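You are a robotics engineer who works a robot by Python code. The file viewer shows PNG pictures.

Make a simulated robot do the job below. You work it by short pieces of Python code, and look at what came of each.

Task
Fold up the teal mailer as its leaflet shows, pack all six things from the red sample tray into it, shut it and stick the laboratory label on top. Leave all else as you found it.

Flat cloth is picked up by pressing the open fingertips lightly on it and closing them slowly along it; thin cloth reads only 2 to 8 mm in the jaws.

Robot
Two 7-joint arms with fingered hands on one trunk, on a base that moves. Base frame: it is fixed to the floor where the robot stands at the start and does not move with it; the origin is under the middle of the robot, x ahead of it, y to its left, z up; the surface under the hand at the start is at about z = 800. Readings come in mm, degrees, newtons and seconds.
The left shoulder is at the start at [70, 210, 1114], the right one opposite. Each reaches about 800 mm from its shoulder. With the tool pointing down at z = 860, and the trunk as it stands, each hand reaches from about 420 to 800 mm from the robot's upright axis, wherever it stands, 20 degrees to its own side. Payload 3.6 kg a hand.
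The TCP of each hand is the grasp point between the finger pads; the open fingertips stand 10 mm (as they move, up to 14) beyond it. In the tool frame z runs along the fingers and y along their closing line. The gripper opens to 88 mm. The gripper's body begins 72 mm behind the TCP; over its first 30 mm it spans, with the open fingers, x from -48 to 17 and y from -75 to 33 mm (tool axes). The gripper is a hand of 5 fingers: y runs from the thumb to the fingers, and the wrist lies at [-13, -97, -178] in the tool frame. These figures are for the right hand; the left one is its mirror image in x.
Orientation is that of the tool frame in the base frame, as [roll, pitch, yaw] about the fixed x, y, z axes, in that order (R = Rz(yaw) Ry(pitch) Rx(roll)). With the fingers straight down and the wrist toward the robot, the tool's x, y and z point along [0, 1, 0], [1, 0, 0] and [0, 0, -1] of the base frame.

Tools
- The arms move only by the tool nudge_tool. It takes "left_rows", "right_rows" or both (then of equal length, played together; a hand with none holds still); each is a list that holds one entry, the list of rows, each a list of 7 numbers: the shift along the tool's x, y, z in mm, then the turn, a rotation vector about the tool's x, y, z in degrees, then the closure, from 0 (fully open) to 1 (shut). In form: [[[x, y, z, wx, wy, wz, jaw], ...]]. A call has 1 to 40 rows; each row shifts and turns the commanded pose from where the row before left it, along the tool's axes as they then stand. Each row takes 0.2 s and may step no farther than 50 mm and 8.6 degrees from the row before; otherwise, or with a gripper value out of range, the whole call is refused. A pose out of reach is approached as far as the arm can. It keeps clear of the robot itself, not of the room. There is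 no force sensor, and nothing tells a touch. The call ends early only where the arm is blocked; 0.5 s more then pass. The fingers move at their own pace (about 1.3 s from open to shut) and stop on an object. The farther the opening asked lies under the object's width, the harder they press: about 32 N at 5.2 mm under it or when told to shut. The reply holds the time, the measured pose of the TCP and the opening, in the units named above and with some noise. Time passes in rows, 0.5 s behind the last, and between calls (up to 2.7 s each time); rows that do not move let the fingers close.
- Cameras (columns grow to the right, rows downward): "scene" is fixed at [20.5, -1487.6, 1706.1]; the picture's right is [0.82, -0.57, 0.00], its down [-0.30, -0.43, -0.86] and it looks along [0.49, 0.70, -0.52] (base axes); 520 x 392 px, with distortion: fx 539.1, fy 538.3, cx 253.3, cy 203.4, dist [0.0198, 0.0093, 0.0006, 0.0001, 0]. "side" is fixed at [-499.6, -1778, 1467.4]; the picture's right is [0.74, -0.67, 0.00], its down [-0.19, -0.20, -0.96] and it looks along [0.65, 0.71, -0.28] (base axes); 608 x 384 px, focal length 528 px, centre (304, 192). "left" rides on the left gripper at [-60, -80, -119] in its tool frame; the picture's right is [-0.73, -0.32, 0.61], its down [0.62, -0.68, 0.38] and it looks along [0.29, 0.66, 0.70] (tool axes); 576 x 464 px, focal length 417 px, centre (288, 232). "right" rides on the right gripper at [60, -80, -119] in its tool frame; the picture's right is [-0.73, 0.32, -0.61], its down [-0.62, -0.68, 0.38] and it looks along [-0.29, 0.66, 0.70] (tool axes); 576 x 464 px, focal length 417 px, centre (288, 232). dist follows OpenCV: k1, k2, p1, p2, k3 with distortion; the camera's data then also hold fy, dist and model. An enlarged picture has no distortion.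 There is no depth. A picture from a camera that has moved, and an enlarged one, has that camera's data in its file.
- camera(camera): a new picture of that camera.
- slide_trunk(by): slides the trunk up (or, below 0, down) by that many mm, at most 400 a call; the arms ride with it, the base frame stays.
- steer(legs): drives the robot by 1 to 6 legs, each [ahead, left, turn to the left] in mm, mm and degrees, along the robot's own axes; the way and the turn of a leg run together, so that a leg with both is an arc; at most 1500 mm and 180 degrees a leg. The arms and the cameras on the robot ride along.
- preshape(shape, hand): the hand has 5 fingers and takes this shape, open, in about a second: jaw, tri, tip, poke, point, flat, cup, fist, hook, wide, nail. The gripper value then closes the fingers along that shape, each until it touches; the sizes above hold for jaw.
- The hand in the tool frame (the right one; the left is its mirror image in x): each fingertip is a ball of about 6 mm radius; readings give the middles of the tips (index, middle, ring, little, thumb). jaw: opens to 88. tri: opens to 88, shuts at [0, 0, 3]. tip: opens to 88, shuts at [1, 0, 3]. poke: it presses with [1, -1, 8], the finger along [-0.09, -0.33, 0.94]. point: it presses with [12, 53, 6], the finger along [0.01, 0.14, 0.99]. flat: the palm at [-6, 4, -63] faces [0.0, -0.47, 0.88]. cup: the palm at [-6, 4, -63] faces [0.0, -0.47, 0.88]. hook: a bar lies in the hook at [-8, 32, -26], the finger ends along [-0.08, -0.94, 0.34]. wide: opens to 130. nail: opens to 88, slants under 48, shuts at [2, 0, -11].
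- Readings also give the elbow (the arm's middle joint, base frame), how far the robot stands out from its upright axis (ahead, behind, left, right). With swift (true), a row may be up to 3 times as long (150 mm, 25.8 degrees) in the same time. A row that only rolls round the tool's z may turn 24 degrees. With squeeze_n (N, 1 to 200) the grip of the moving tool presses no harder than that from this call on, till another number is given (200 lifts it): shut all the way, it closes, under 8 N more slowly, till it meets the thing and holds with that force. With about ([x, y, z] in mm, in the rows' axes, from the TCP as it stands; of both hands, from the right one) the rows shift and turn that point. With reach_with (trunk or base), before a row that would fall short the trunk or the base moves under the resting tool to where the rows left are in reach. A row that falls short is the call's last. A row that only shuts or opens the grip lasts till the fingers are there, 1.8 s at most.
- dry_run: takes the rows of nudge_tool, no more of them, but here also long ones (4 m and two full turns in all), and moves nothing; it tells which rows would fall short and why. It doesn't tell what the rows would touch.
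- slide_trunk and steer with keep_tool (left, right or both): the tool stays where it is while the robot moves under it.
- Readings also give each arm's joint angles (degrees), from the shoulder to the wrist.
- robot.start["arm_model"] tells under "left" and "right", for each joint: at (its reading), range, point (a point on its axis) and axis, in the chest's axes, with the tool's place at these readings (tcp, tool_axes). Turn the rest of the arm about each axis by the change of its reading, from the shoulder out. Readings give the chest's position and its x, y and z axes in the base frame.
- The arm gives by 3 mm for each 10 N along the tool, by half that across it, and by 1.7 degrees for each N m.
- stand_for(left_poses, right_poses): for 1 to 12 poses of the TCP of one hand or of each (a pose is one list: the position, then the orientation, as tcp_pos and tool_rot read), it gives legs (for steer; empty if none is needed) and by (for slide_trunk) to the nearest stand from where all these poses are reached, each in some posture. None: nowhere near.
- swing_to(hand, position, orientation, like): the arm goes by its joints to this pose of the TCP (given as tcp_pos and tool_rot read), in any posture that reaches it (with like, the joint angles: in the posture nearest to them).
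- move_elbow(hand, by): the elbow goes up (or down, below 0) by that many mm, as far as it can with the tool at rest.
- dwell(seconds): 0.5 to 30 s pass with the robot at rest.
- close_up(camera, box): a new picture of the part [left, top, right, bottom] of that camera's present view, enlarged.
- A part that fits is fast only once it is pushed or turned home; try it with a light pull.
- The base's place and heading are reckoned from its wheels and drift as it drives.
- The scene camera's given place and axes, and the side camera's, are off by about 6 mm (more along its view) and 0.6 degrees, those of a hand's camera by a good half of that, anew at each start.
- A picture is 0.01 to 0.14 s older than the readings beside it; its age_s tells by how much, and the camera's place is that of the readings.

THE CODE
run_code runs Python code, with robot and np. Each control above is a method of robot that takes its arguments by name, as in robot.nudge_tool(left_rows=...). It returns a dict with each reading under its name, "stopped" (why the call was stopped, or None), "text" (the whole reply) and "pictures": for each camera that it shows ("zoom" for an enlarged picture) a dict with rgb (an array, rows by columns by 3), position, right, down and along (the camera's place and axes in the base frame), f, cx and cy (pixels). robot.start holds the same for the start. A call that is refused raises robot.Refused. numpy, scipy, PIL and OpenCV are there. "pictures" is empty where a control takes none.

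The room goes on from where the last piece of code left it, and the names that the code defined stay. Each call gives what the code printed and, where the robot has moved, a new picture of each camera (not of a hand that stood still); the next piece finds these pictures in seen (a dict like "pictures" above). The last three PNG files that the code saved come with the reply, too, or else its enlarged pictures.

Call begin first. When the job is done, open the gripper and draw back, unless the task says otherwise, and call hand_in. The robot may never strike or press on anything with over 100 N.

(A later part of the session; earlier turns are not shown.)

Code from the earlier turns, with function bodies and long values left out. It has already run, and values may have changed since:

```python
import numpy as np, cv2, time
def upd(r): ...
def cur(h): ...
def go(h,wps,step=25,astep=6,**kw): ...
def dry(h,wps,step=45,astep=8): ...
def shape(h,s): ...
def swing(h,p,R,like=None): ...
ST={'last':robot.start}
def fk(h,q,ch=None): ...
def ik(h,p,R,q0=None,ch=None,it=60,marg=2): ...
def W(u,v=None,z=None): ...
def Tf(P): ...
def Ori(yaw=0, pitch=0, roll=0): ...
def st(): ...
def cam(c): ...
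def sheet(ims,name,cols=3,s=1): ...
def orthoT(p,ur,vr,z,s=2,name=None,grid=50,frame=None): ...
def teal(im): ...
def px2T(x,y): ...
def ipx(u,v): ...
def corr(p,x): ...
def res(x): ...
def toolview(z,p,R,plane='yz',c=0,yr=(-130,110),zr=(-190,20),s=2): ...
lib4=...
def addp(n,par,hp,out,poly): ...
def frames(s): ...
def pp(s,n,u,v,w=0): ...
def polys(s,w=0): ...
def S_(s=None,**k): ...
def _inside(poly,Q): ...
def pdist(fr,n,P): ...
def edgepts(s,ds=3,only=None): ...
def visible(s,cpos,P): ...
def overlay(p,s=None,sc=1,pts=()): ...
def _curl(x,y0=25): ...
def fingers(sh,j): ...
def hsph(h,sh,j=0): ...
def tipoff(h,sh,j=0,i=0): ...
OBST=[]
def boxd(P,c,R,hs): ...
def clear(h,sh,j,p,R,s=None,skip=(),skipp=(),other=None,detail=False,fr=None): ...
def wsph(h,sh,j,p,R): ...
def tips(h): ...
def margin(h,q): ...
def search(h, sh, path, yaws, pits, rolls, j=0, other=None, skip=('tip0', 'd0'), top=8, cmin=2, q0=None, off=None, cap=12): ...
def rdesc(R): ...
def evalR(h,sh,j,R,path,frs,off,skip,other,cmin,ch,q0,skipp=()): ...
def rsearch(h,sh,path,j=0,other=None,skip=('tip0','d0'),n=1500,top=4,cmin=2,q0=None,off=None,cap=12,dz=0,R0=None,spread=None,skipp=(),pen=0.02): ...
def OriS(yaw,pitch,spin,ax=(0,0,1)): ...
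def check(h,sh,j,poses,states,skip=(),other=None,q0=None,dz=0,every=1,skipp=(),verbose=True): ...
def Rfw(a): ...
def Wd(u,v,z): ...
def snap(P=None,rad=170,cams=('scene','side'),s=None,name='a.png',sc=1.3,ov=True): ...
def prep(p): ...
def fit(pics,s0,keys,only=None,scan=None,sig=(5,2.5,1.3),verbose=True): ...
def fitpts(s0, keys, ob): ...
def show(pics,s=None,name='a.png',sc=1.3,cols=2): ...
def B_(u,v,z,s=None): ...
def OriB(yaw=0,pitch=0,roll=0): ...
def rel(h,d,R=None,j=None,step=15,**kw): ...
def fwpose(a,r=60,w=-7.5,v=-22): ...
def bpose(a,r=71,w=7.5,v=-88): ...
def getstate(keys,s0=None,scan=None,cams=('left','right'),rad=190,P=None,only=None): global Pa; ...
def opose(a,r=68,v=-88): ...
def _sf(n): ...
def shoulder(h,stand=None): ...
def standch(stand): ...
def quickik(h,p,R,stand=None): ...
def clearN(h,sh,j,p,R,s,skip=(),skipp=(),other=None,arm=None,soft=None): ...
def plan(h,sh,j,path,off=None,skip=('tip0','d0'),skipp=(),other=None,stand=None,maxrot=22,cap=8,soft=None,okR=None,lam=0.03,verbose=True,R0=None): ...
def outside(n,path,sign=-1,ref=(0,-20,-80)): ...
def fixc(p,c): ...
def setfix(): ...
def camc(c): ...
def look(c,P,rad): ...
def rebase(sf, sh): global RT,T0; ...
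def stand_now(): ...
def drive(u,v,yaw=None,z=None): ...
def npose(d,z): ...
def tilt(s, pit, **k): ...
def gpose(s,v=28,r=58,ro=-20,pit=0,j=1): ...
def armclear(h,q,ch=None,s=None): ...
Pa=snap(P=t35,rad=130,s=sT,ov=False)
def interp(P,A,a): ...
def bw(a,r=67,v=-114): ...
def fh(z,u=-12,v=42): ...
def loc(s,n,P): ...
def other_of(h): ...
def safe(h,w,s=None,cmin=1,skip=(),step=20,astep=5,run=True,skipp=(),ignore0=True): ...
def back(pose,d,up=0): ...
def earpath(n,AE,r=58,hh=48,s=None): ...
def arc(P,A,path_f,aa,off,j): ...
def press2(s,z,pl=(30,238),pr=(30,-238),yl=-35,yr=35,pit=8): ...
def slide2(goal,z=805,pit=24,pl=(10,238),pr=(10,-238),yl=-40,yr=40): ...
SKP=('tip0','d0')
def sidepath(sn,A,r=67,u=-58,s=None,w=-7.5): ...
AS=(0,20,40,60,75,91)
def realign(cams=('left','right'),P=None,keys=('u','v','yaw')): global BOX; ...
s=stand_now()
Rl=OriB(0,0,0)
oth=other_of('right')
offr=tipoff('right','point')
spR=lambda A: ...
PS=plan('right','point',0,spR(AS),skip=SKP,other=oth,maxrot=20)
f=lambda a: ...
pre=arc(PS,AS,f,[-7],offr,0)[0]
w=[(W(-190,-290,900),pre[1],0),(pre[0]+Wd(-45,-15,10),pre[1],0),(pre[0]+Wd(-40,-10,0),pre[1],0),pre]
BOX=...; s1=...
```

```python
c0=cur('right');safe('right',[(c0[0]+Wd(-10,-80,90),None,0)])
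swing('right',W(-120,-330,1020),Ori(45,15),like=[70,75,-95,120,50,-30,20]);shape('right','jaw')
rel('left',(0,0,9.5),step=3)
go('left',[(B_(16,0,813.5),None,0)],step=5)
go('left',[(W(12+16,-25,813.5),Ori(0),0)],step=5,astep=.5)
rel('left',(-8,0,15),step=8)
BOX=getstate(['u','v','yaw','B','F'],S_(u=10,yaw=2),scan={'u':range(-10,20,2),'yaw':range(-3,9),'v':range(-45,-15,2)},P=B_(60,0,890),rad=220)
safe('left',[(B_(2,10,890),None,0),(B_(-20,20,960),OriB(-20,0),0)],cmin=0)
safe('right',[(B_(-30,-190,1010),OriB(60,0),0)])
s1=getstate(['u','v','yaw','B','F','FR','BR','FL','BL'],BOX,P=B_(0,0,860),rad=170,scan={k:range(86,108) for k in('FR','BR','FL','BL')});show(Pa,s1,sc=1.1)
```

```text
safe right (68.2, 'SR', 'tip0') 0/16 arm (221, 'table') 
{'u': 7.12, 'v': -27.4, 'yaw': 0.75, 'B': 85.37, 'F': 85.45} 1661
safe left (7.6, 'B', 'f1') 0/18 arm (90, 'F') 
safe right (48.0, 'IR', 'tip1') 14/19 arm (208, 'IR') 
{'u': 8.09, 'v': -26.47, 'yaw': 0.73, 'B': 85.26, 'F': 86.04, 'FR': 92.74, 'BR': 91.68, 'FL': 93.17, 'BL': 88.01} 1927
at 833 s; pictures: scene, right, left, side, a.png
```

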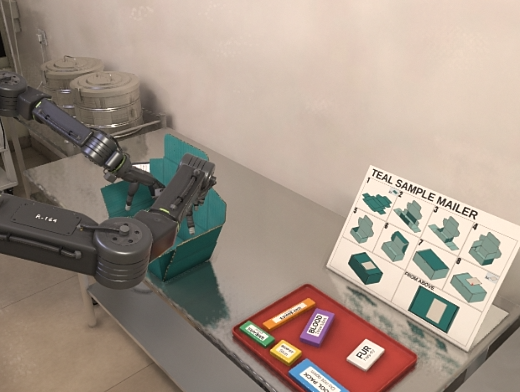

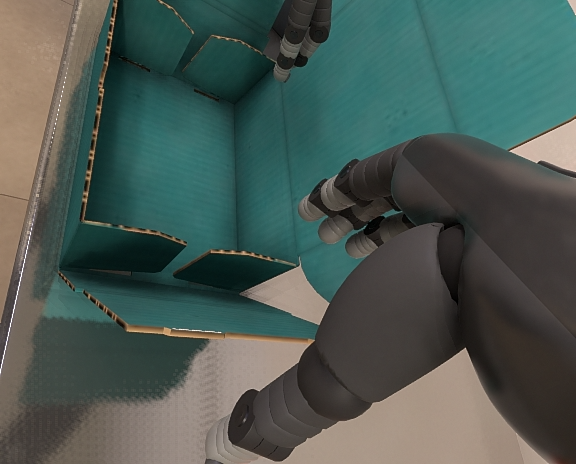

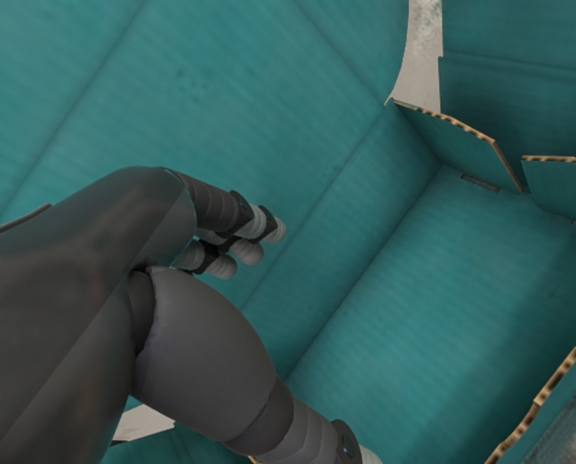

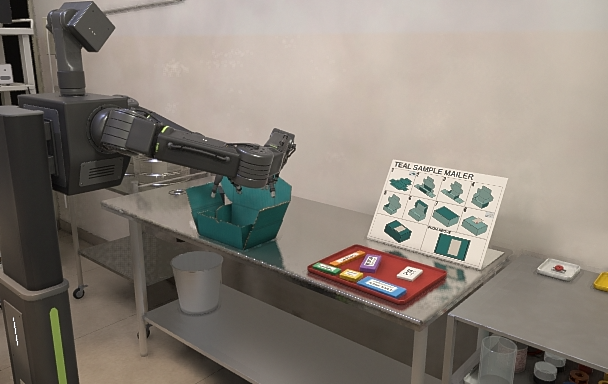

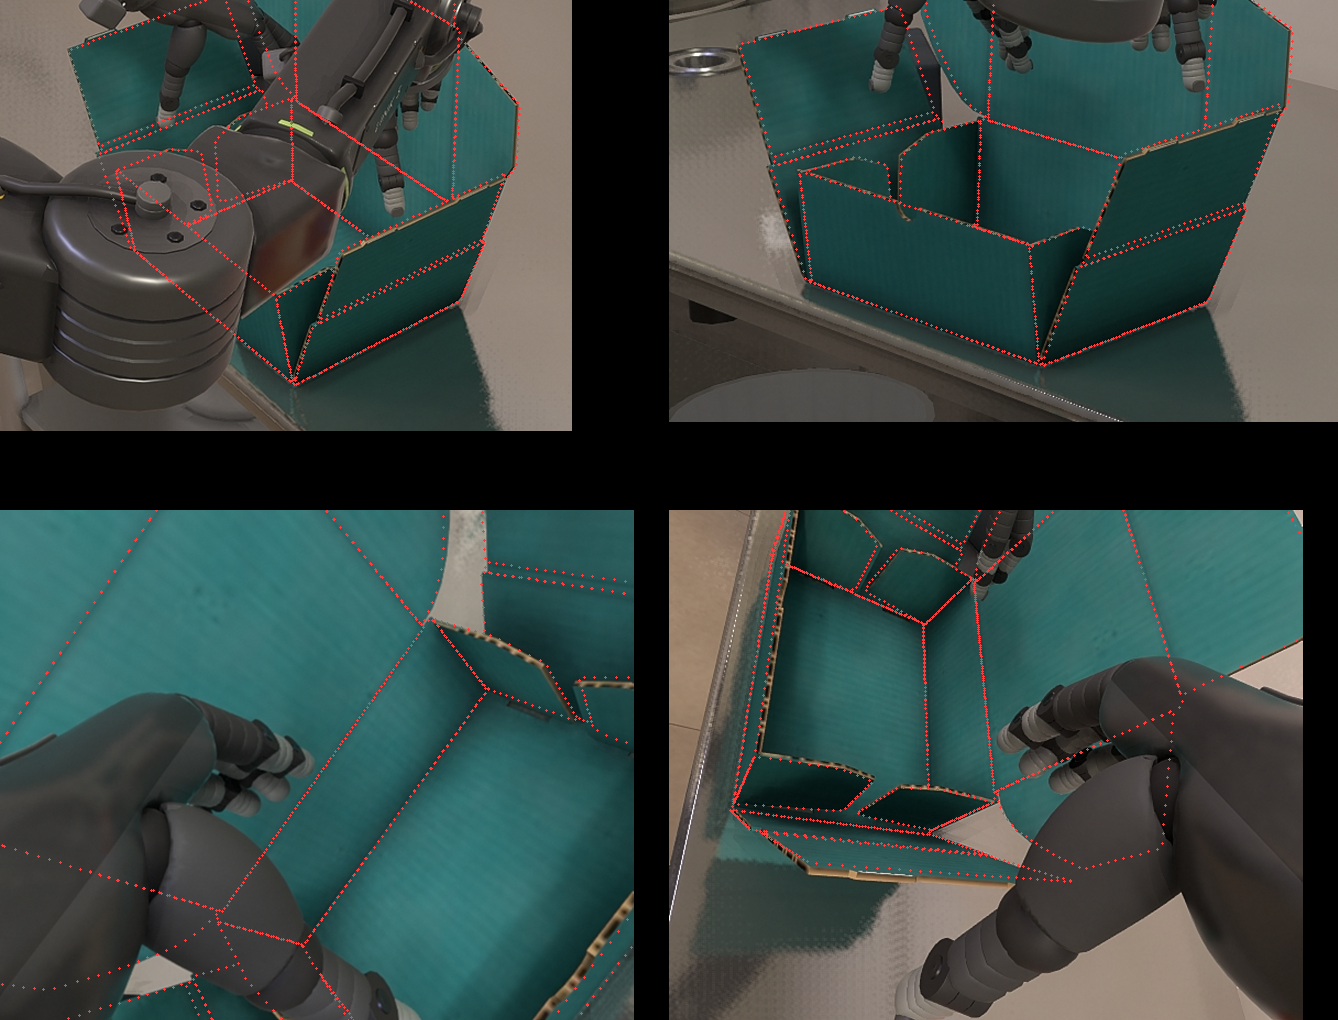

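```python
BOX=s1
safe('left',[(B_(-70,30,990),OriB(-20,0),0)]);safe('right',[(B_(-80,-270,1020),OriB(55,10),0)])
s=stand_now();drive(s[0]+60,s[1]);realign()
def rollpose(sn,S,phi,r,pit,gap,u0=0,jmax=1):
    h='left' if sn=='L' else 'right';sv=1 if sn=='L' else -1
    s=S_(**{'S'+sn:S,'I'+sn:phi});R=OriB(-90*sv,pit)
    Pf=pp(s,'I'+sn,u0+9,sv*(208+r),-7.5)
    Rb,tb=frames(s)['base'];vf=((Pf-tb)@Rb)[1]*sv
    D=(125.7+gap-vf)/np.cos(np.radians(pit));j=float(np.clip((100-D)/88,0,jmax))
    return (Pf-R@np.array([9*sv,50-44*j,3]),R,j),s
def rollseq(sn,u0=0):
    S0=BOX['S'+sn];out=[]
    for S in np.linspace(S0-7,90,7): out.append(rollpose(sn,S,0,60,40,200,u0))
    for phi in range(10,181,10):
        out.append(rollpose(sn,90,phi,np.interp(phi,[0,100,150],[60,62,52]),np.interp(phi,[0,45,70,100,150],[40,30,24,14,0]),np.interp(phi,[30,60,80],[60,12,0]),u0))
    return out
Rl=OriB(-12,0);pl=B_(11,46,812);oth=wsph('left','jaw',0,pl,Rl)
print(clear('left','jaw',0,pl,Rl,BOX,skipp=('base','table'),detail=True),[clear('left','jaw',0,pl,Rl,S_(SR=90,IR=a),skipp=('base','table','B','F'),detail=True)[0] for a in (45,60,75,90,110)])
RQ=rollseq('R');q=None
for (p,R,j),s in RQ[::2]:
    q,e=ik('right',p,R,q)
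    print(round(s['SR']),s['IR'],'j%.2f'%j,'thumb',loc(s,'base',R@[0,-50+44*j,1.5]+p),clear('right','jaw',round(j,2),p,R,s,skip=('tip1',),other=oth,detail=True)[:3],round(margin('right',q)),round(e,1))
```

```text
safe left (55.6, 'L', 'tip3') 0/8 arm (182, 'IL') 
safe right (48.8, 'IR', 'tip1') 3/12 arm (211, 'IR') 
stand [-516.8  -14.  1260.1   -0.6]
{'u': 6.61, 'v': -26.76, 'yaw': 0.86} 1027
{'u': 10.07, 'v': -27.2, 'yaw': -0.23} 929
drift 3.5 -0.4 -1.09
[(3.0, 'table', 'tip0'), (4.8, 'B', 'f2'), (26.4, 'FL', 'palm'), (27.9, 'BL', 'f3')] [(3.0, 'table', 'tip0'), (3.0, 'table', 'tip0'), (3.0, 'table', 'tip0'), (3.0, 'table', 'tip0'), (3.0, 'table', 'tip0')]
58 0 j0.00 thumb [   0.  -282.4   59.4] [(-2.0, 'IR', 'f1'), (53.0, 'TR', 'tip0'), (55.0, 'table', 'tip4')] 2 20.3
68 0 j0.00 thumb [  -0.  -257.9   73.5] [(0.4, 'IR', 'd1'), (49.1, 'DR', 'tip3'), (52.8, 'TR', 'tip0')] 2 10.3
79 0 j0.00 thumb [  -0.  -231.1   82.8] [(0.9, 'IR', 'tip0'), (47.7, 'DR', 'f3'), (52.6, 'TR', 'tip0')] 2 0.8
90 0 j0.00 thumb [   0.  -203.1   86.9] [(0.8, 'IR', 'tip0'), (47.0, 'DR', 'f3'), (52.4, 'TR', 'tip0')] 2 0.0
90 20 j0.00 thumb [  -0.  -185.6   92.3] [(0.6, 'IR', 'tip0'), (47.1, 'DR', 'f3'), (49.1, 'L', 'tip3')] 6 0.0
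90 40 j0.00 thumb [   0.  -169.    90.6] [(0.3, 'IR', 'tip0'), (43.9, 'TR', 'tip4'), (43.9, 'SR', 'tip4')] 9 0.0
90 60 j0.22 thumb [   0.  -138.4   91.9] [(0.1, 'IR', 'tip0'), (14.4, 'TR', 'tip4'), (14.4, 'SR', 'tip4')] 13 0.0
90 80 j0.28 thumb [   0.  -126.2   81.3] [(-0.3, 'IR', 'tip0'), (0.4, 'SR', 'tip4'), (0.8, 'TR', 'tip4')] 18 0.0
90 100 j0.26 thumb [  -0.  -126.1   67.3] [(-0.4, 'IR', 'tip0'), (0.5, 'SR', 'tip4'), (3.0, 'TR', 'f4')] 23 0.0
90 120 j0.37 thumb [   0.  -125.9   56.1] [(-0.8, 'IR', 'tip0'), (0.2, 'SR', 'tip4'), (2.8, 'TR', 'f4')] 27 0.0
90 140 j0.52 thumb [  -0.  -125.8   48.4] [(-0.9, 'IR', 'tip0'), (0.4, 'SR', 'tip4'), (3.2, 'TR', 'f4')] 31 0.0
90 160 j0.70 thumb [   0.  -125.7   40.2] [(-1.4, 'IR', 'tip0'), (0.2, 'SR', 'tip4'), (5.1, 'TR', 'f4')] 32 0.0
90 180 j0.90 thumb [   0.  -125.7   33.5] [(-2.7, 'FR', 'tip0'), (-1.8, 'IR', 'tip0'), (0.1, 'SR', 'tip4')] 32 0.2
at 841 s; pictures: scene, right, left, side, 785_zoom.png, 786_zoom.png
```

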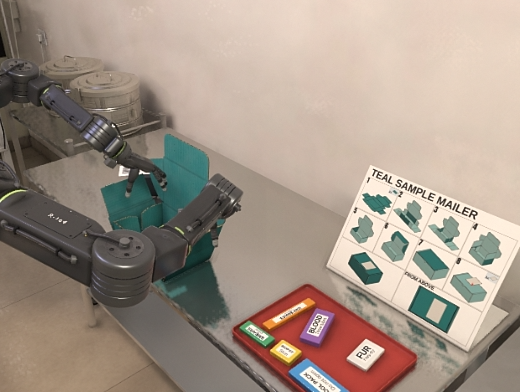

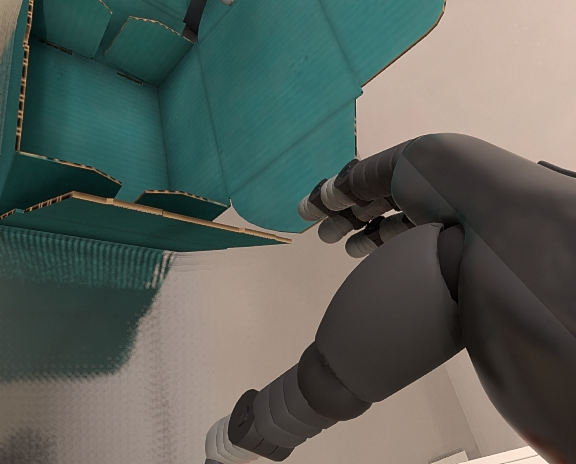

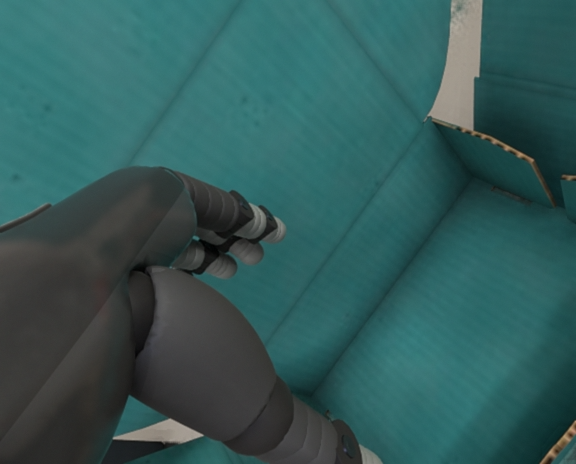

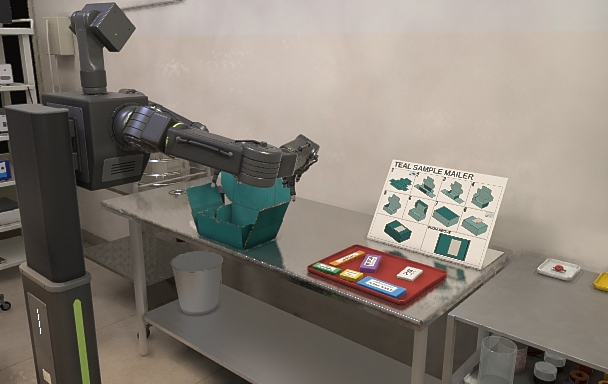

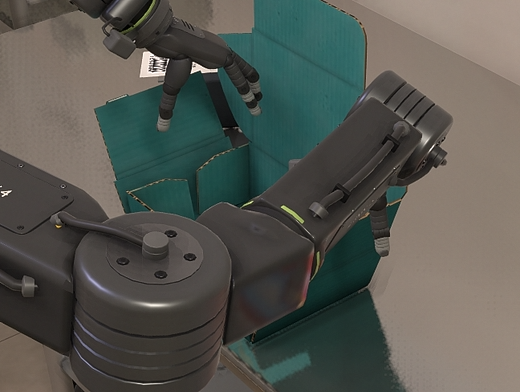

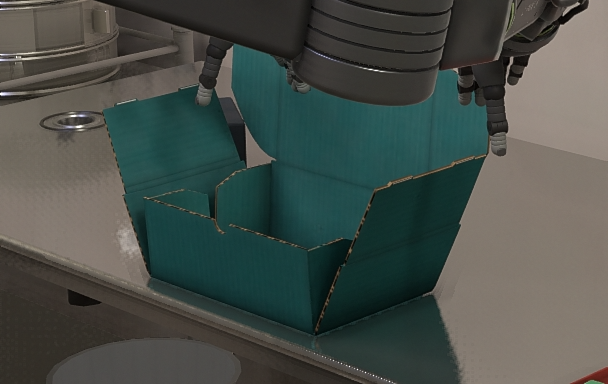

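```python
def rollpose(sn,S,phi,r,pit,gap,u0=0,yaw=90):
    sv=1 if sn=='L' else -1
    s=S_(**{'S'+sn:S,'I'+sn:phi});R=OriB(-yaw*sv,pit)
    Pf=pp(s,'I'+sn,u0+2,sv*(208+r),-7.5)
    Rb,tb=frames(s)['base'];vf=((Pf-tb)@Rb)[1]*sv
    D=(125.7+gap-vf)/np.cos(np.radians(pit));j=float(np.clip((100-D)/88,0,1))
    return (Pf-R@np.array([2*sv,49.7-44*j,3]),R,j),s
def rollseq(sn,u0=0):
    S0=BOX['S'+sn];out=[]
    for S in np.linspace(S0-7,90,7): out.append(rollpose(sn,S,0,60,38,200,u0,yaw=70))
    for phi in range(10,181,10):
        out.append(rollpose(sn,90,phi,np.interp(phi,[0,100,150],[60,62,52]),np.interp(phi,[0,45,70,100,150],[38,30,24,14,0]),np.interp(phi,[30,60,80],[60,12,0]),u0,yaw=np.interp(phi,[0,60],[70,90])))
    return out
Rl=OriB(-12,0)
safe('left',[(B_(-5,40,960),Rl,0),(B_(4,44,890),Rl,0),(B_(10,46,820),Rl,0)])
go('left',[(B_(11,46,813),Rl,0,5),(B_(11,46,804),Rl,0,2)]);st()
BOX=getstate(['u','v','yaw','SR','IR','B','F'],BOX,P=B_(0,0,870),rad=190)
RQ=rollseq('R');pre=RQ[0][0]
print(dry('right',[x[0] for x in RQ[::2]]))
safe('right',[(pre[0]+Wd(-10,-30,40),pre[1],0),pre])
go('right',[x[0] for x in RQ[1:11]],step=8,astep=4);st()
s1=getstate(['u','v','yaw','SR','IR'],RQ[10][1],scan={'IR':range(20,50,2)},P=B_(0,-50,890),rad=170);show(Pa,s1,sc=1)
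```

```text
safe left (6.5, 'B', 'f2') 22/23 arm (59, 'IL') 
left jaw T [ 18.4  19.2 810. ] dev [ 1.5 -0.2  6. ] 1.0 gap 80.5 q [70, 20, -114, 84, 26, -48, 89]
right jaw T [  -7.2 -297.5 1019.6] dev [-1.6  0.3 -1.2] 0.1 gap 79.5 q [53, 70, -59, 99, 107, -49, -42]
{'u': 6.7, 'v': -25.09, 'yaw': 0.76, 'SR': 59.34, 'IR': 9.13, 'B': 85.12, 'F': 87.86} 1496
every row is in reach
right fingertips at the last pose, as now bent (base frame): [[521.0, -362.0, 834.0], [536.0, -362.0, 833.0], [549.0, -359.0, 836.0], [563.0, -360.0, 851.0], [539.0, -461.0, 835.0]]
safe right (26.0, 'IR', 'tip0') 18/19 arm (100, 'tray') 
left jaw T [ 17.9  18.5 811.3] dev [ 1.  -0.9  7.3] 1.3 gap 80.6 q [70, 21, -114, 84, 25, -48, 90]
right jaw T [   2.1 -152.4  921.1] dev [-1.1 -1.   1.5] 0.1 gap 86.8 q [43, 42, -55, 73, 129, -59, -89]
{'u': 8.13, 'v': -24.5, 'yaw': 0.87, 'SR': 90.42, 'IR': 36.85} 1023
at 859 s; pictures: scene, right, left, side, a.png
```

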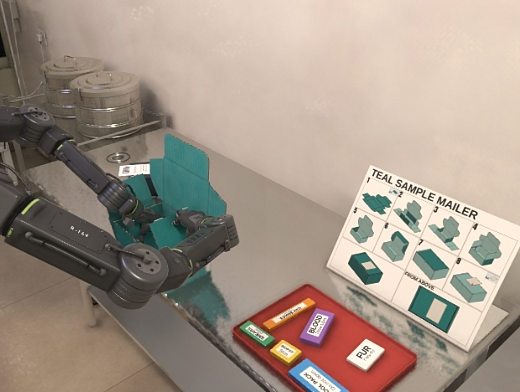

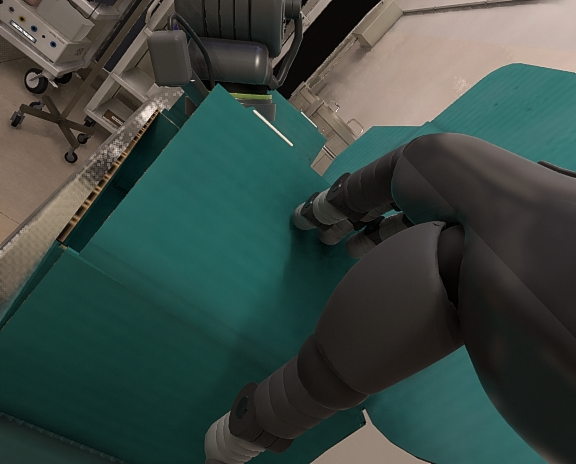

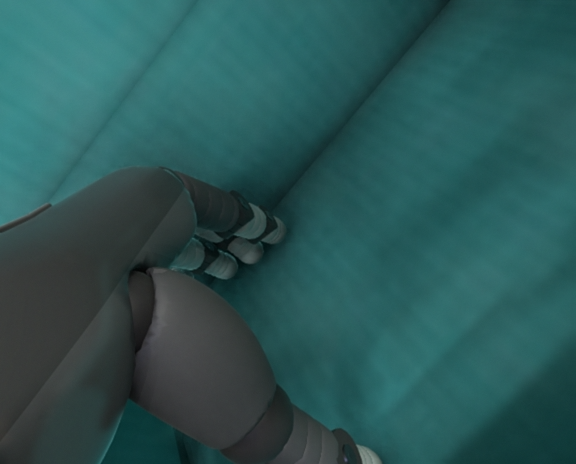

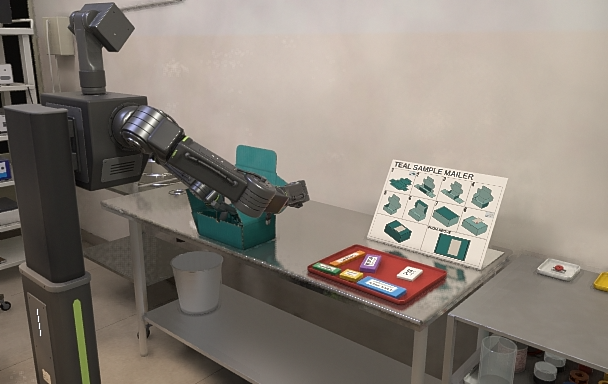

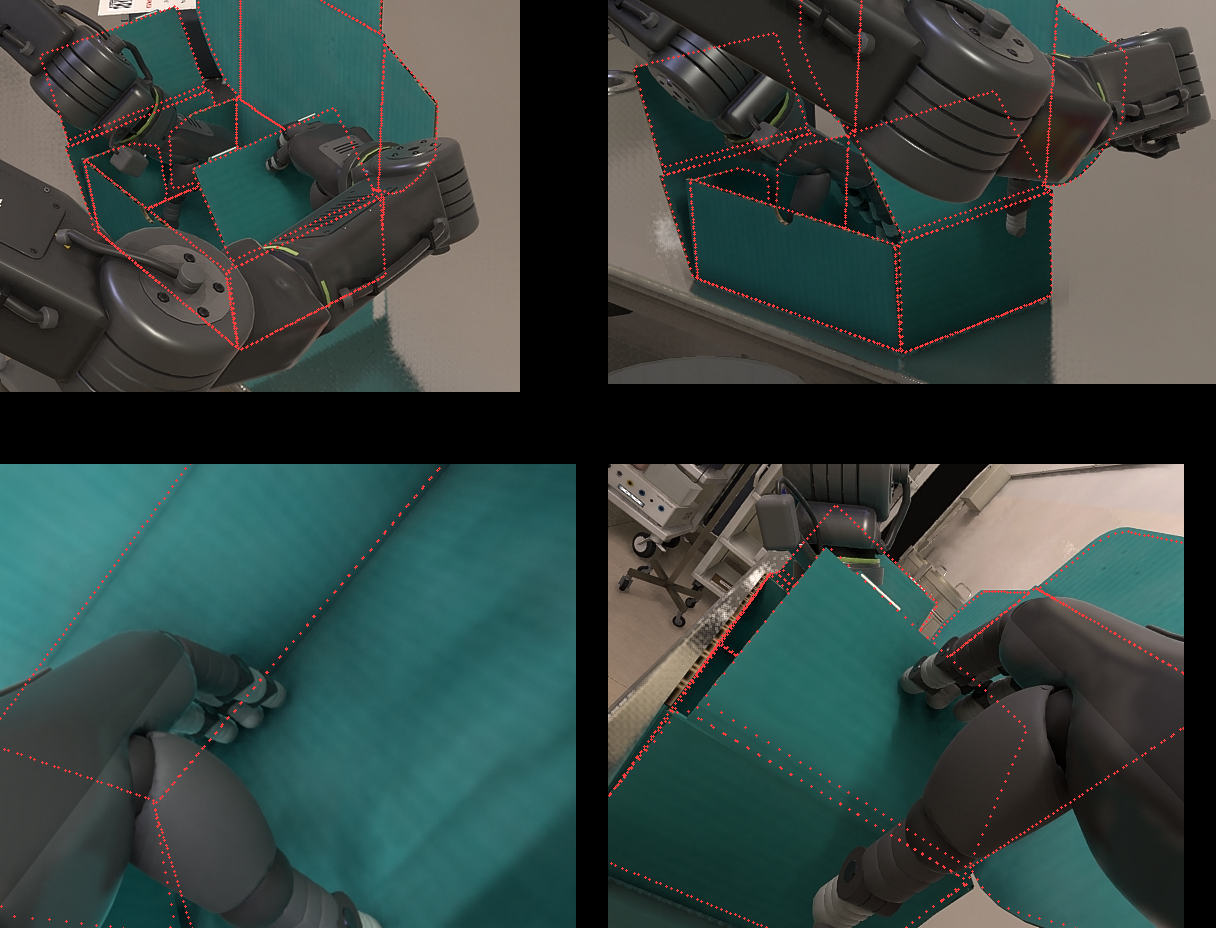

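```python
lib4=lib4.replace("if n[0] in 'TI': a=s.get('I'+n[1],0)/2","if n[0] in 'TI':\n            tot=s.get('I'+n[1],0);t1=min(tot,90)*.8+max(0,tot-90)*.2 if tot>0 else tot/2;a=t1 if n[0]=='T' else tot-t1")
open('lib4.py','w').write(lib4);_ob=list(OBST);exec(lib4);OBST[:]=_ob;ZT=800
BOX.update(u=s1['u'],v=s1['v'],yaw=s1['yaw'])
RQ=rollseq('R')
go('right',[x[0] for x in RQ[11:17]],step=6,astep=3,squeeze_n=25);upd(robot.dwell(seconds=.5));st();print(loc(BOX,'base',tips('right')))
s1=getstate(['u','v','yaw','SR','IR','F','B'],RQ[16][1],scan={'IR':range(85,125,2)},P=B_(0,-50,870),rad=150);show(Pa,s1,sc=1)
```

```text
STOPPED: stopped in row 14 (right hand): the arm was blocked; the commanded pose is now the measured one
OFF right [ 5.3  1.6 22. ] 1.2
t: 864.4
left_tcp_pos: [527.4, -254.0, 810.4]
left_tool_rot: [178.7, 0.1, 85.0]
left_finger_gap: 75.3
left_shape: jaw
left_fingertips: [[-6.2, 49.9, 3.4], [10.2, 46.0, 2.5], [23.4, 51.1, 0.1], [36.1, 47.7, -16.0], [-1.0, -47.6, 1.4]]
left_joint angles: [70.0, 20.6, -113.5, 83.7, 25.4, -48.0, 89.4]
left_elbow: [298.9, -19.7, 1143.9]
right_tcp_pos: [536.2, -382.9, 899.3]
right_tool_rot: [167.1, -0.3, -173.4]
right_finger_gap: 71.5
right_shape: jaw
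right_fingertips: [[4.8, 38.2, 3.0], [-9.6, 38.0, 3.2], [-22.1, 39.2, -0.3], [-35.7, 39.7, -12.0], [1.1, -57.8, -2.1]]
right_joint angles: [53.8, 34.0, -66.9, 70.6, 110.2, -59.8, -74.5]
right_elbow: [324.0, -675.0, 1107.8]
right joints allow a turn a
Traceback (most recent call last):
  File "code103", line 6, in <module>
    go('right',[x[0] for x in RQ[11:17]],step=6,astep=3,squeeze_n=25);upd(robot.dwell(seconds=.5));st();print(loc(BOX,'base',tips('right')))
    ~~^^^^^^^^^^^^^^^^^^^^^^^^^^^^^^^^^^^^^^^^^^^^^^^^^^^^^^^^^^^^^^^
RuntimeError: move ended short
at 864 s; pictures: scene, right, left, side
```

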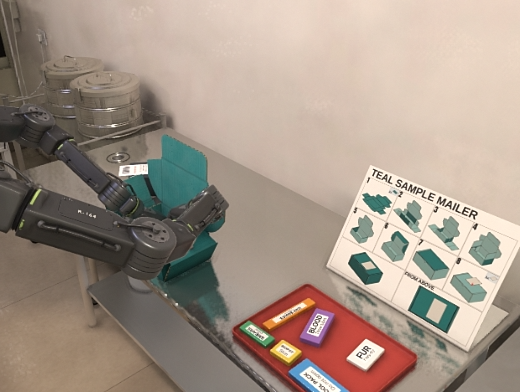

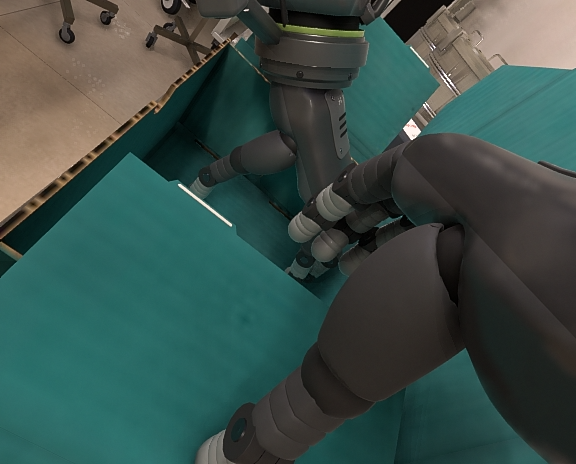

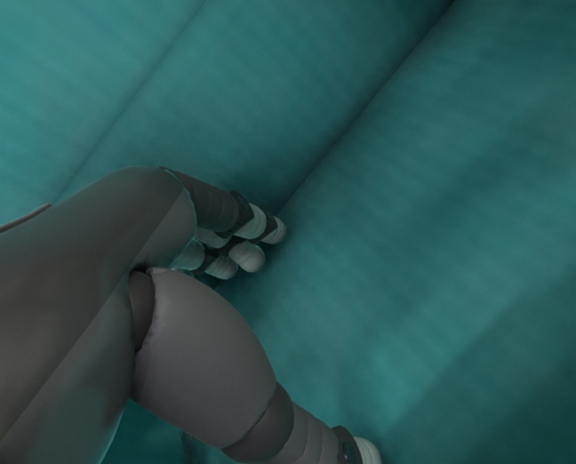

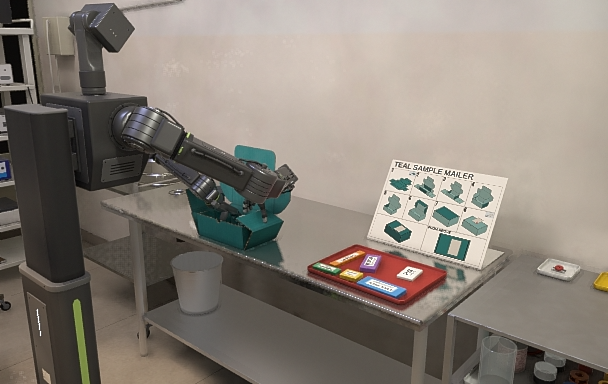

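```python
print(ST['last']['text'][600:1400])
s1=getstate(['SR','IR'],S_(SR=66,IR=110),scan={'SR':range(50,90,2),'IR':range(70,130,2)},P=B_(0,-80,870),rad=150);Pb=Pa[:2];sb=s1
rel('right',(0,-10,35),j=.2,step=10);rel('right',(0,-60,60),j=0,step=15);upd(robot.dwell(seconds=1))
s1=getstate(['u','v','yaw','SR','IR','F','B'],S_(SR=66,IR=80),scan={'SR':range(44,90,2),'IR':range(30,130,2)},P=B_(0,-80,870),rad=150)
sheet([overlay(p,sb) for p in Pb]+[overlay(p,s1) for p in (Pa[1],Pa[3])],'a.png',2,1.1);BOX=s1
```

```text
, -66.9, 70.6, 110.2, -59.8, -74.5]
right_elbow: [324.0, -675.0, 1107.8]
right joints allow a turn about the tool's z of: [40.0, -40.0]
trunk travel left (down, up): [-796.0, 144.0]
robot x, y, heading: [-8.2, -352.7, 6.8]
stands out: [609.0, 267.0, 368.0, 435.0]
chest position: [-7.4, -352.2, 1256.8]
chest axes: [[0.9932, 0.1164, -0.0021], [-0.1164, 0.9932, 0.0002], [0.0021, 0.0001, 1.0]]
stopped in row 14 (right hand): the arm was blocked; the commanded pose is now the measured one
{'SR': 68.66, 'IR': 106.15} 885
{'u': 6.37, 'v': -27.77, 'yaw': 1.77, 'SR': 68.5, 'IR': 68.74, 'F': 86.04, 'B': 86.97} 1187
at 871 s; pictures: scene, right, left, side, a.png
```

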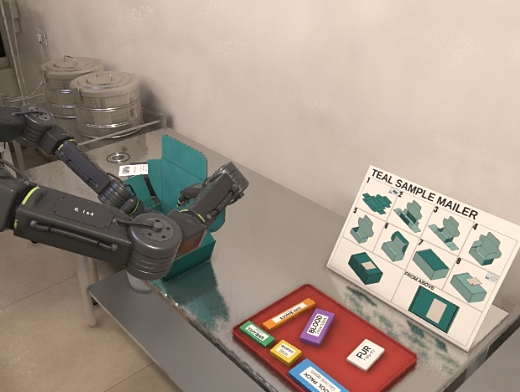

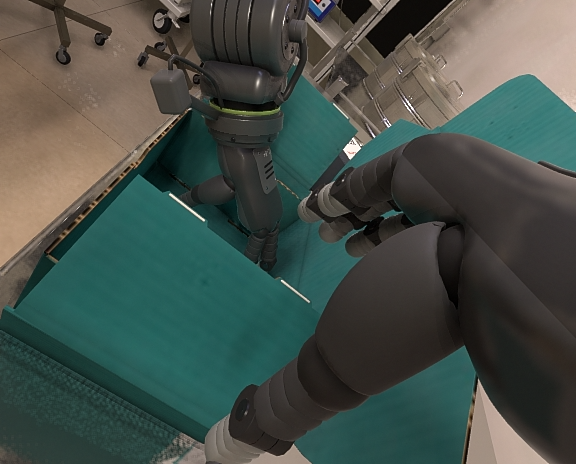

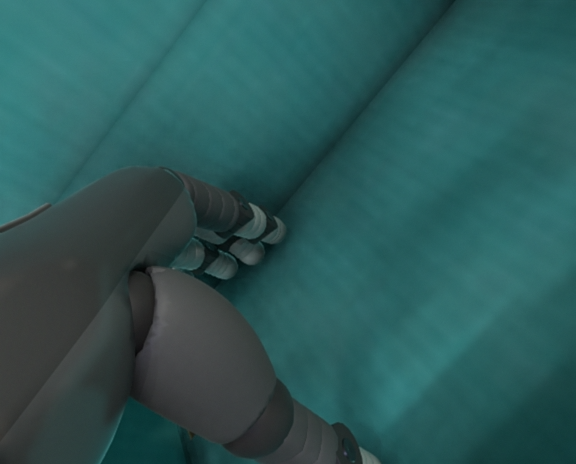

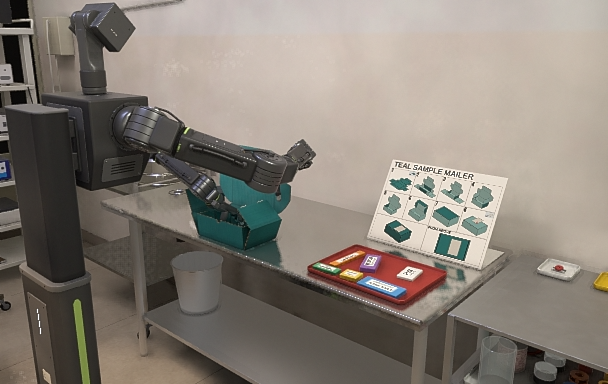

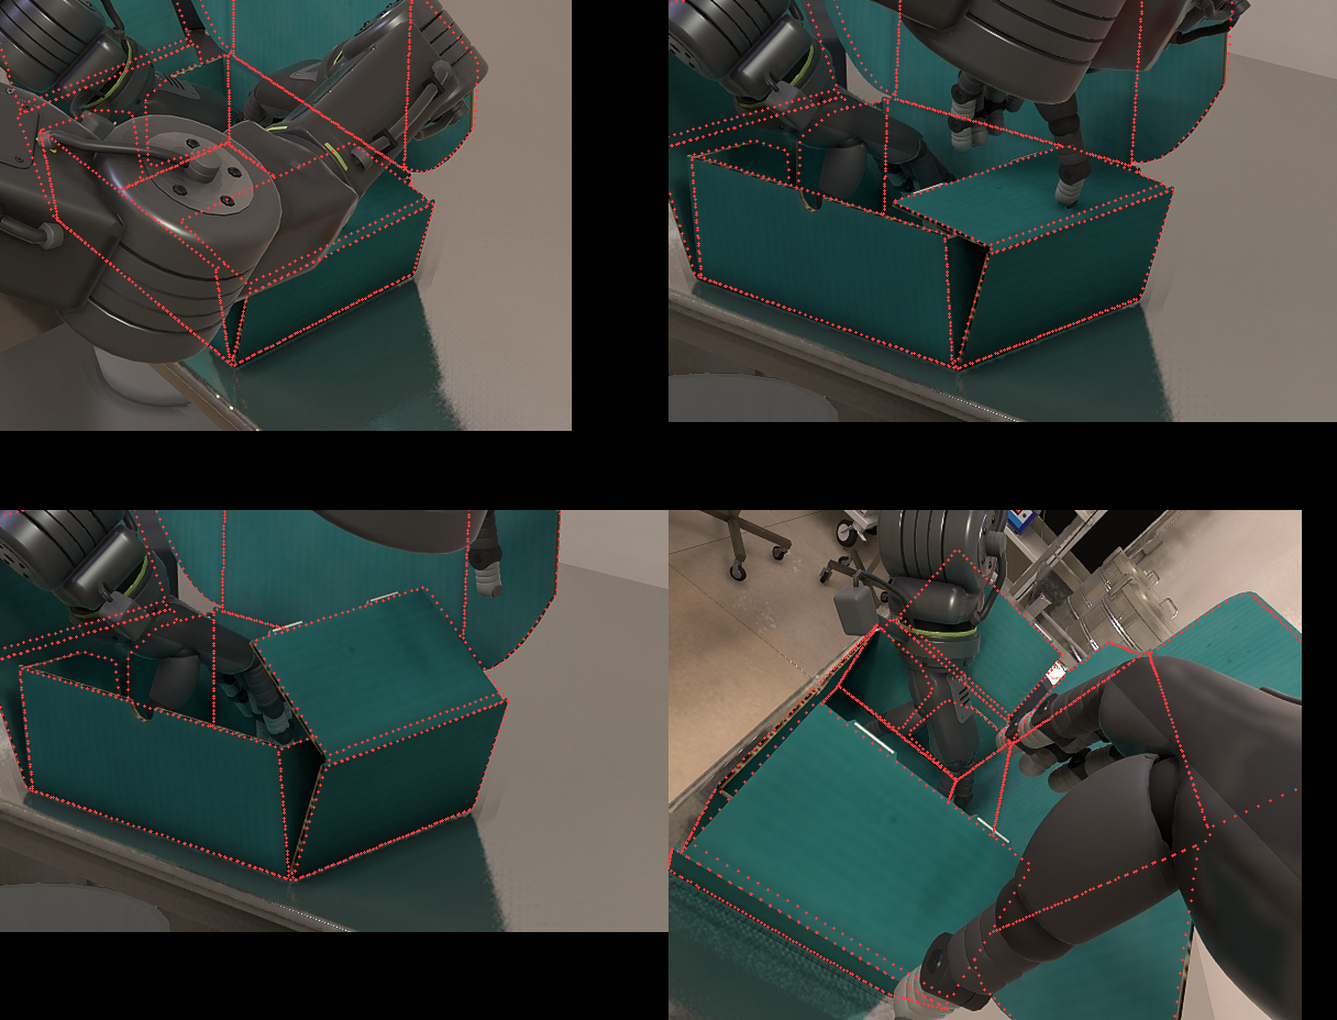

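```python
def roll2(sn,phi,r,ht,yaw=90,S=90,gap=0,u0=0):
    sv=1 if sn=='L' else -1
    s=S_(**{'S'+sn:90,'I'+sn:phi});Rb,tb=frames(s)['base']
    Pf=(pp(s,'I'+sn,u0,sv*(208+r),-7.5)-tb)@Rb;Pt=np.array([u0,sv*125.7,ht])
    dv=abs(Pf[1]-Pt[1])/np.sin(np.radians(yaw));dz=Pf[2]-Pt[2];pit=np.degrees(np.arctan2(dz+1.5,dv+1e-6)) if dv>22 else 0
    if dv<=40: pit*=np.clip((dv-22)/18,0,1)
    j=float(np.clip((100-np.hypot(dv,dz))/88,0,1));R=OriB(-yaw*sv,pit)
    s=S_(s,**{'S'+sn:S});th=pp(s,'S'+sn,u0,sv*(118+ht),-7.7-gap)
    return (th-R@np.array([0,-50+44*j,1.5]),R,j),s
def seq2(sn,S0):
    A=[roll2(sn,72,60,64,82,S,g) for S,g in [(S0,8),(S0,0)]+[(S,0) for S in np.linspace(S0,90,5)[1:]]]
    Bq=[roll2(sn,phi,np.interp(phi,[72,110,150],[60,60,52]),np.interp(phi,[72,110,140,160,180],[64,57,44,36,32]),np.interp(phi,[72,100],[82,90])) for phi in range(80,181,10)]
    return A,Bq
RA,RB=seq2('R',68);oth=other_of('right');q=None
for (p,R,j),s in RA[::2]+RA[-1:]+RB[::2]:
    q,e=ik('right',p,R,q)
    print(round(s['SR']),s['IR'],'j%.2f'%j,rdesc(R),'mid',loc(s,'IR',R@[-9,50-44*j,3]+p),clear('right','jaw',round(j,2),p,R,s,skip=('tip4',),other=oth,detail=True)[:2],round(margin('right',q)),round(e,1))
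top=(RA[0][0][0]+Wd(0,-8,45),RA[0][0][1],RA[0][0][2])
print(dry('right',[top]+[x[0] for x in RA[::2]+RB[::2]]))
```

```text
68 72 j0.18 z[0.06, 0.59, -0.8] y[0.09, 0.8, 0.59] mid [  18.4 -263.2   21.1] [(-8.5, 'IR', 'f1'), (8.8, 'SR', 'd4')] 15 0.0
74 72 j0.18 z[0.06, 0.59, -0.8] y[0.09, 0.8, 0.59] mid [  18.4 -271.    15.7] [(-6.9, 'IR', 'f1'), (1.6, 'SR', 'd4')] 18 0.0
84 72 j0.18 z[0.06, 0.59, -0.8] y[0.09, 0.8, 0.59] mid [  18.4 -269.     0. ] [(-7.5, 'IR', 'tip1'), (3.1, 'SR', 'd4')] 19 0.3
90 72 j0.18 z[0.06, 0.59, -0.8] y[0.09, 0.8, 0.59] mid [  18.4 -266.9   -7.6] [(-0.8, 'IR', 'tip0'), (3.9, 'SR', 'd4')] 20 0.1
90 80 j0.20 z[0.04, 0.52, -0.85] y[0.06, 0.85, 0.52] mid [  16.1 -267.2   -7.5] [(-0.7, 'IR', 'tip0'), (3.1, 'SR', 'd4')] 20 0.0
90 100 j0.25 z[-0.01, 0.32, -0.95] y[-0.03, 0.95, 0.32] mid [   9.  -268.1   -7.4] [(-0.5, 'IR', 'tip0'), (2.1, 'SR', 'd4')] 20 0.1
90 120 j0.36 z[-0.01, 0.17, -0.99] y[-0.03, 0.99, 0.17] mid [   9.  -266.    -7.5] [(-0.8, 'IR', 'tip0'), (1.6, 'SR', 'd4')] 23 0.0
90 140 j0.52 z[-0.0, 0.11, -0.99] y[-0.03, 0.99, 0.11] mid [   9.  -262.    -7.5] [(-1.1, 'IR', 'tip0'), (2.5, 'SR', 'd4')] 23 0.0
90 160 j0.70 z[-0.0, 0.09, -1.0] y[-0.03, 1.0, 0.09] mid [   9.  -260.3   -7.4] [(-1.6, 'IR', 'tip0'), (3.9, 'SR', 'd4')] 23 0.2
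90 180 j0.90 z[0.0, 0.0, -1.0] y[-0.03, 1.0, 0.0] mid [   9.  -261.5   -7.5] [(-2.7, 'FR', 'tip0'), (-1.8, 'IR', 'tip0')] 23 0.0
every row is in reach
right fingertips at the last pose, as now bent (base frame): [[521.0, -362.0, 833.0], [535.0, -360.0, 831.0], [548.0, -357.0, 835.0], [562.0, -359.0, 851.0], [540.0, -462.0, 832.0]]
at 873 s; pictures: scene, side
```

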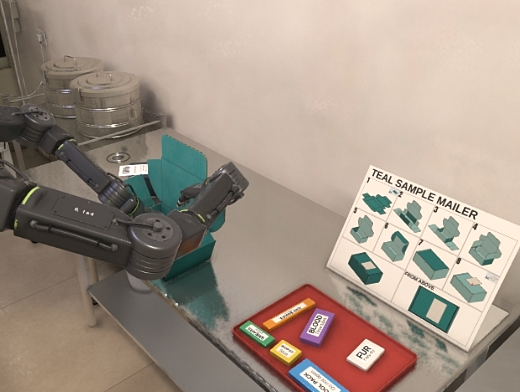

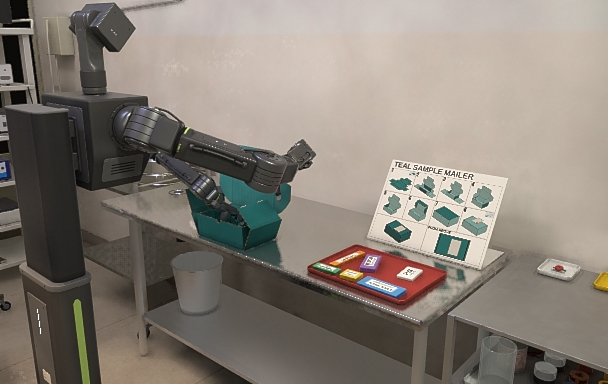

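```python
import inspect, os, glob
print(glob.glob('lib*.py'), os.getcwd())
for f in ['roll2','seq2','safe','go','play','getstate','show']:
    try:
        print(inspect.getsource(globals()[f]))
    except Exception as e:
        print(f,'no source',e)
print(BOX)
st()
```

```text
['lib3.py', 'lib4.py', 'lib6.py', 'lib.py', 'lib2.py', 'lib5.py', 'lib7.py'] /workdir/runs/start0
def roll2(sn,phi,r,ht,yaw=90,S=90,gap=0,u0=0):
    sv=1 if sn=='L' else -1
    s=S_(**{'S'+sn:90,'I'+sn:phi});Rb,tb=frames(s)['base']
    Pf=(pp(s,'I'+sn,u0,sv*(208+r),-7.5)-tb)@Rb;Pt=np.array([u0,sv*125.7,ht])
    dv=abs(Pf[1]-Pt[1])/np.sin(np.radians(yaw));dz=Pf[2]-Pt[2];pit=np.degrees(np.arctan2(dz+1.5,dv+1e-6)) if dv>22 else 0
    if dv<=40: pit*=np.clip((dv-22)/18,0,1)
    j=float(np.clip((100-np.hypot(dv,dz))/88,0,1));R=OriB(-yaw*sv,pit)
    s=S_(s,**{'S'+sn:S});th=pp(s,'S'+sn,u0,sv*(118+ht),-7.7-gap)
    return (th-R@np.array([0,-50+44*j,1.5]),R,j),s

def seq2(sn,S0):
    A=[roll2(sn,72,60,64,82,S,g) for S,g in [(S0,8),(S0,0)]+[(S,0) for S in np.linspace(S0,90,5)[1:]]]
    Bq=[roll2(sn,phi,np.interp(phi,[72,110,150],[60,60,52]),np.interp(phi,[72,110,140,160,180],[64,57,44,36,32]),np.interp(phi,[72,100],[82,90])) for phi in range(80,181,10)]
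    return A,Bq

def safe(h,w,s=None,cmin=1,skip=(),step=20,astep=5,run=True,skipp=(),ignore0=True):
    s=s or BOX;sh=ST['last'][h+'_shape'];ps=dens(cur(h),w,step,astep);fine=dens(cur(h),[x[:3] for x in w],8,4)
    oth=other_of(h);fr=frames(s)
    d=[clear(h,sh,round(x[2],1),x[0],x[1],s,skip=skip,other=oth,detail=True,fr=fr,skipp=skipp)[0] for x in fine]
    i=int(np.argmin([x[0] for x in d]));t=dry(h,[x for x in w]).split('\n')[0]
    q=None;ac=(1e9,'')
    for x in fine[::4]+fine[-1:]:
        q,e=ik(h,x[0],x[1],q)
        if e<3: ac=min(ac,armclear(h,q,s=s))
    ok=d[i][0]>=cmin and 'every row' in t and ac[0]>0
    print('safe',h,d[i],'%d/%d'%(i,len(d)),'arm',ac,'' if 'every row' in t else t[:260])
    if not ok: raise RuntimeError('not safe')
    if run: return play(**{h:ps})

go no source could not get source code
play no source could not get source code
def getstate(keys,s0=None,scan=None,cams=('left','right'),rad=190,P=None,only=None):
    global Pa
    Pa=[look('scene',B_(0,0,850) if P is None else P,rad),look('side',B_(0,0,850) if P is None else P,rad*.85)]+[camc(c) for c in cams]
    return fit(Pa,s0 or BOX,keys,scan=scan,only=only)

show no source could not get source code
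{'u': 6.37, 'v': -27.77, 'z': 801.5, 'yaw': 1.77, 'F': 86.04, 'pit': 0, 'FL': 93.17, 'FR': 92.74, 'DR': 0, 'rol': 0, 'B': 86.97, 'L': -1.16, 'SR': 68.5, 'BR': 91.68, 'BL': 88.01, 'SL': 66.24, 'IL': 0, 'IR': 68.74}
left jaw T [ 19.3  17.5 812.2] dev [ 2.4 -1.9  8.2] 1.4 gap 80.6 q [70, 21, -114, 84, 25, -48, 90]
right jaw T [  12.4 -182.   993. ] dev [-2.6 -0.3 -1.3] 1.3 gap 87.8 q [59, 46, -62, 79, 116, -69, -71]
at 873 s; pictures: none, as the robot has not moved
```

```python
RA,RB=seq2('R',68)
for x in RA+RB: print(np.round(Tf(x[0][0]),1),rdesc(x[0][1]),round(x[0][2],2),x[1]['SR'],x[1]['IR'])
top=(RA[0][0][0]+Wd(0,-8,45),RA[0][0][1],RA[0][0][2])
print(dry('right',[top]+[x[0] for x in RA+RB]))
go('right',[top],20,5)
st()
Pa=[look('scene',B_(0,-60,870),170),look('side',B_(0,-60,870),150),camc('left'),camc('right')]
show(Pa,BOX)
```

```text
[  14.8 -151.6  881.1] z[0.06, 0.59, -0.8] y[0.09, 0.8, 0.59] 0.18 68 72
[  14.5 -144.2  884.1] z[0.06, 0.59, -0.8] y[0.09, 0.8, 0.59] 0.18 68 72
[  14.4 -138.6  886.8] z[0.06, 0.59, -0.8] y[0.09, 0.8, 0.59] 0.18 73.5 72
[  14.2 -132.8  889. ] z[0.06, 0.59, -0.8] y[0.09, 0.8, 0.59] 0.18 79.0 72
[  14.  -126.9  890.6] z[0.06, 0.59, -0.8] y[0.09, 0.8, 0.59] 0.18 84.5 72
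[  13.8 -120.8  891.6] z[0.06, 0.59, -0.8] y[0.09, 0.8, 0.59] 0.18 90.0 72
[  12.6 -119.   886.8] z[0.04, 0.52, -0.85] y[0.06, 0.85, 0.52] 0.2 90 80
[  10.9 -117.6  880.5] z[0.01, 0.42, -0.91] y[0.02, 0.91, 0.42] 0.22 90 90
[   9.1 -117.2  874.3] z[-0.01, 0.32, -0.95] y[-0.03, 0.95, 0.32] 0.25 90 100
[   9.1 -117.7  868.2] z[-0.01, 0.22, -0.98] y[-0.03, 0.97, 0.22] 0.3 90 110
[   9.2 -120.   861.4] z[-0.01, 0.17, -0.99] y[-0.03, 0.99, 0.17] 0.36 90 120
[   9.3 -123.   855.3] z[-0.0, 0.13, -0.99] y[-0.03, 0.99, 0.13] 0.44 90 130
[   9.4 -126.6  849.9] z[-0.0, 0.11, -0.99] y[-0.03, 0.99, 0.11] 0.52 90 140
[   9.5 -130.6  845.4] z[-0.0, 0.1, -0.99] y[-0.03, 0.99, 0.1] 0.61 90 150
[   9.7 -134.3  840.7] z[-0.0, 0.09, -1.0] y[-0.03, 1.0, 0.09] 0.7 90 160
[   9.8 -138.4  837.4] z[-0.0, 0.03, -1.0] y[-0.03, 1.0, 0.03] 0.79 90 170
[   9.9 -142.8  835. ] z[0.0, 0.0, -1.0] y[-0.03, 1.0, 0.0] 0.9 90 180
every row is in reach
right fingertips at the last pose, as now bent (base frame): [[521.0, -362.0, 833.0], [535.0, -360.0, 831.0], [548.0, -357.0, 835.0], [562.0, -359.0, 851.0], [540.0, -462.0, 832.0]]
left jaw T [ 19.5  18.7 810.9] dev [ 2.6 -0.7  6.9] 1.3 gap 84.7 q [70, 21, -114, 84, 25, -48, 90]
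right jaw T [  12.  -158.   924.7] dev [-2.8  1.5 -1.4] 1.2 gap 75.0 q [41, 40, -51, 67, 135, -64, -96]
at 876 s; pictures: scene, right, left, side, a.png
```

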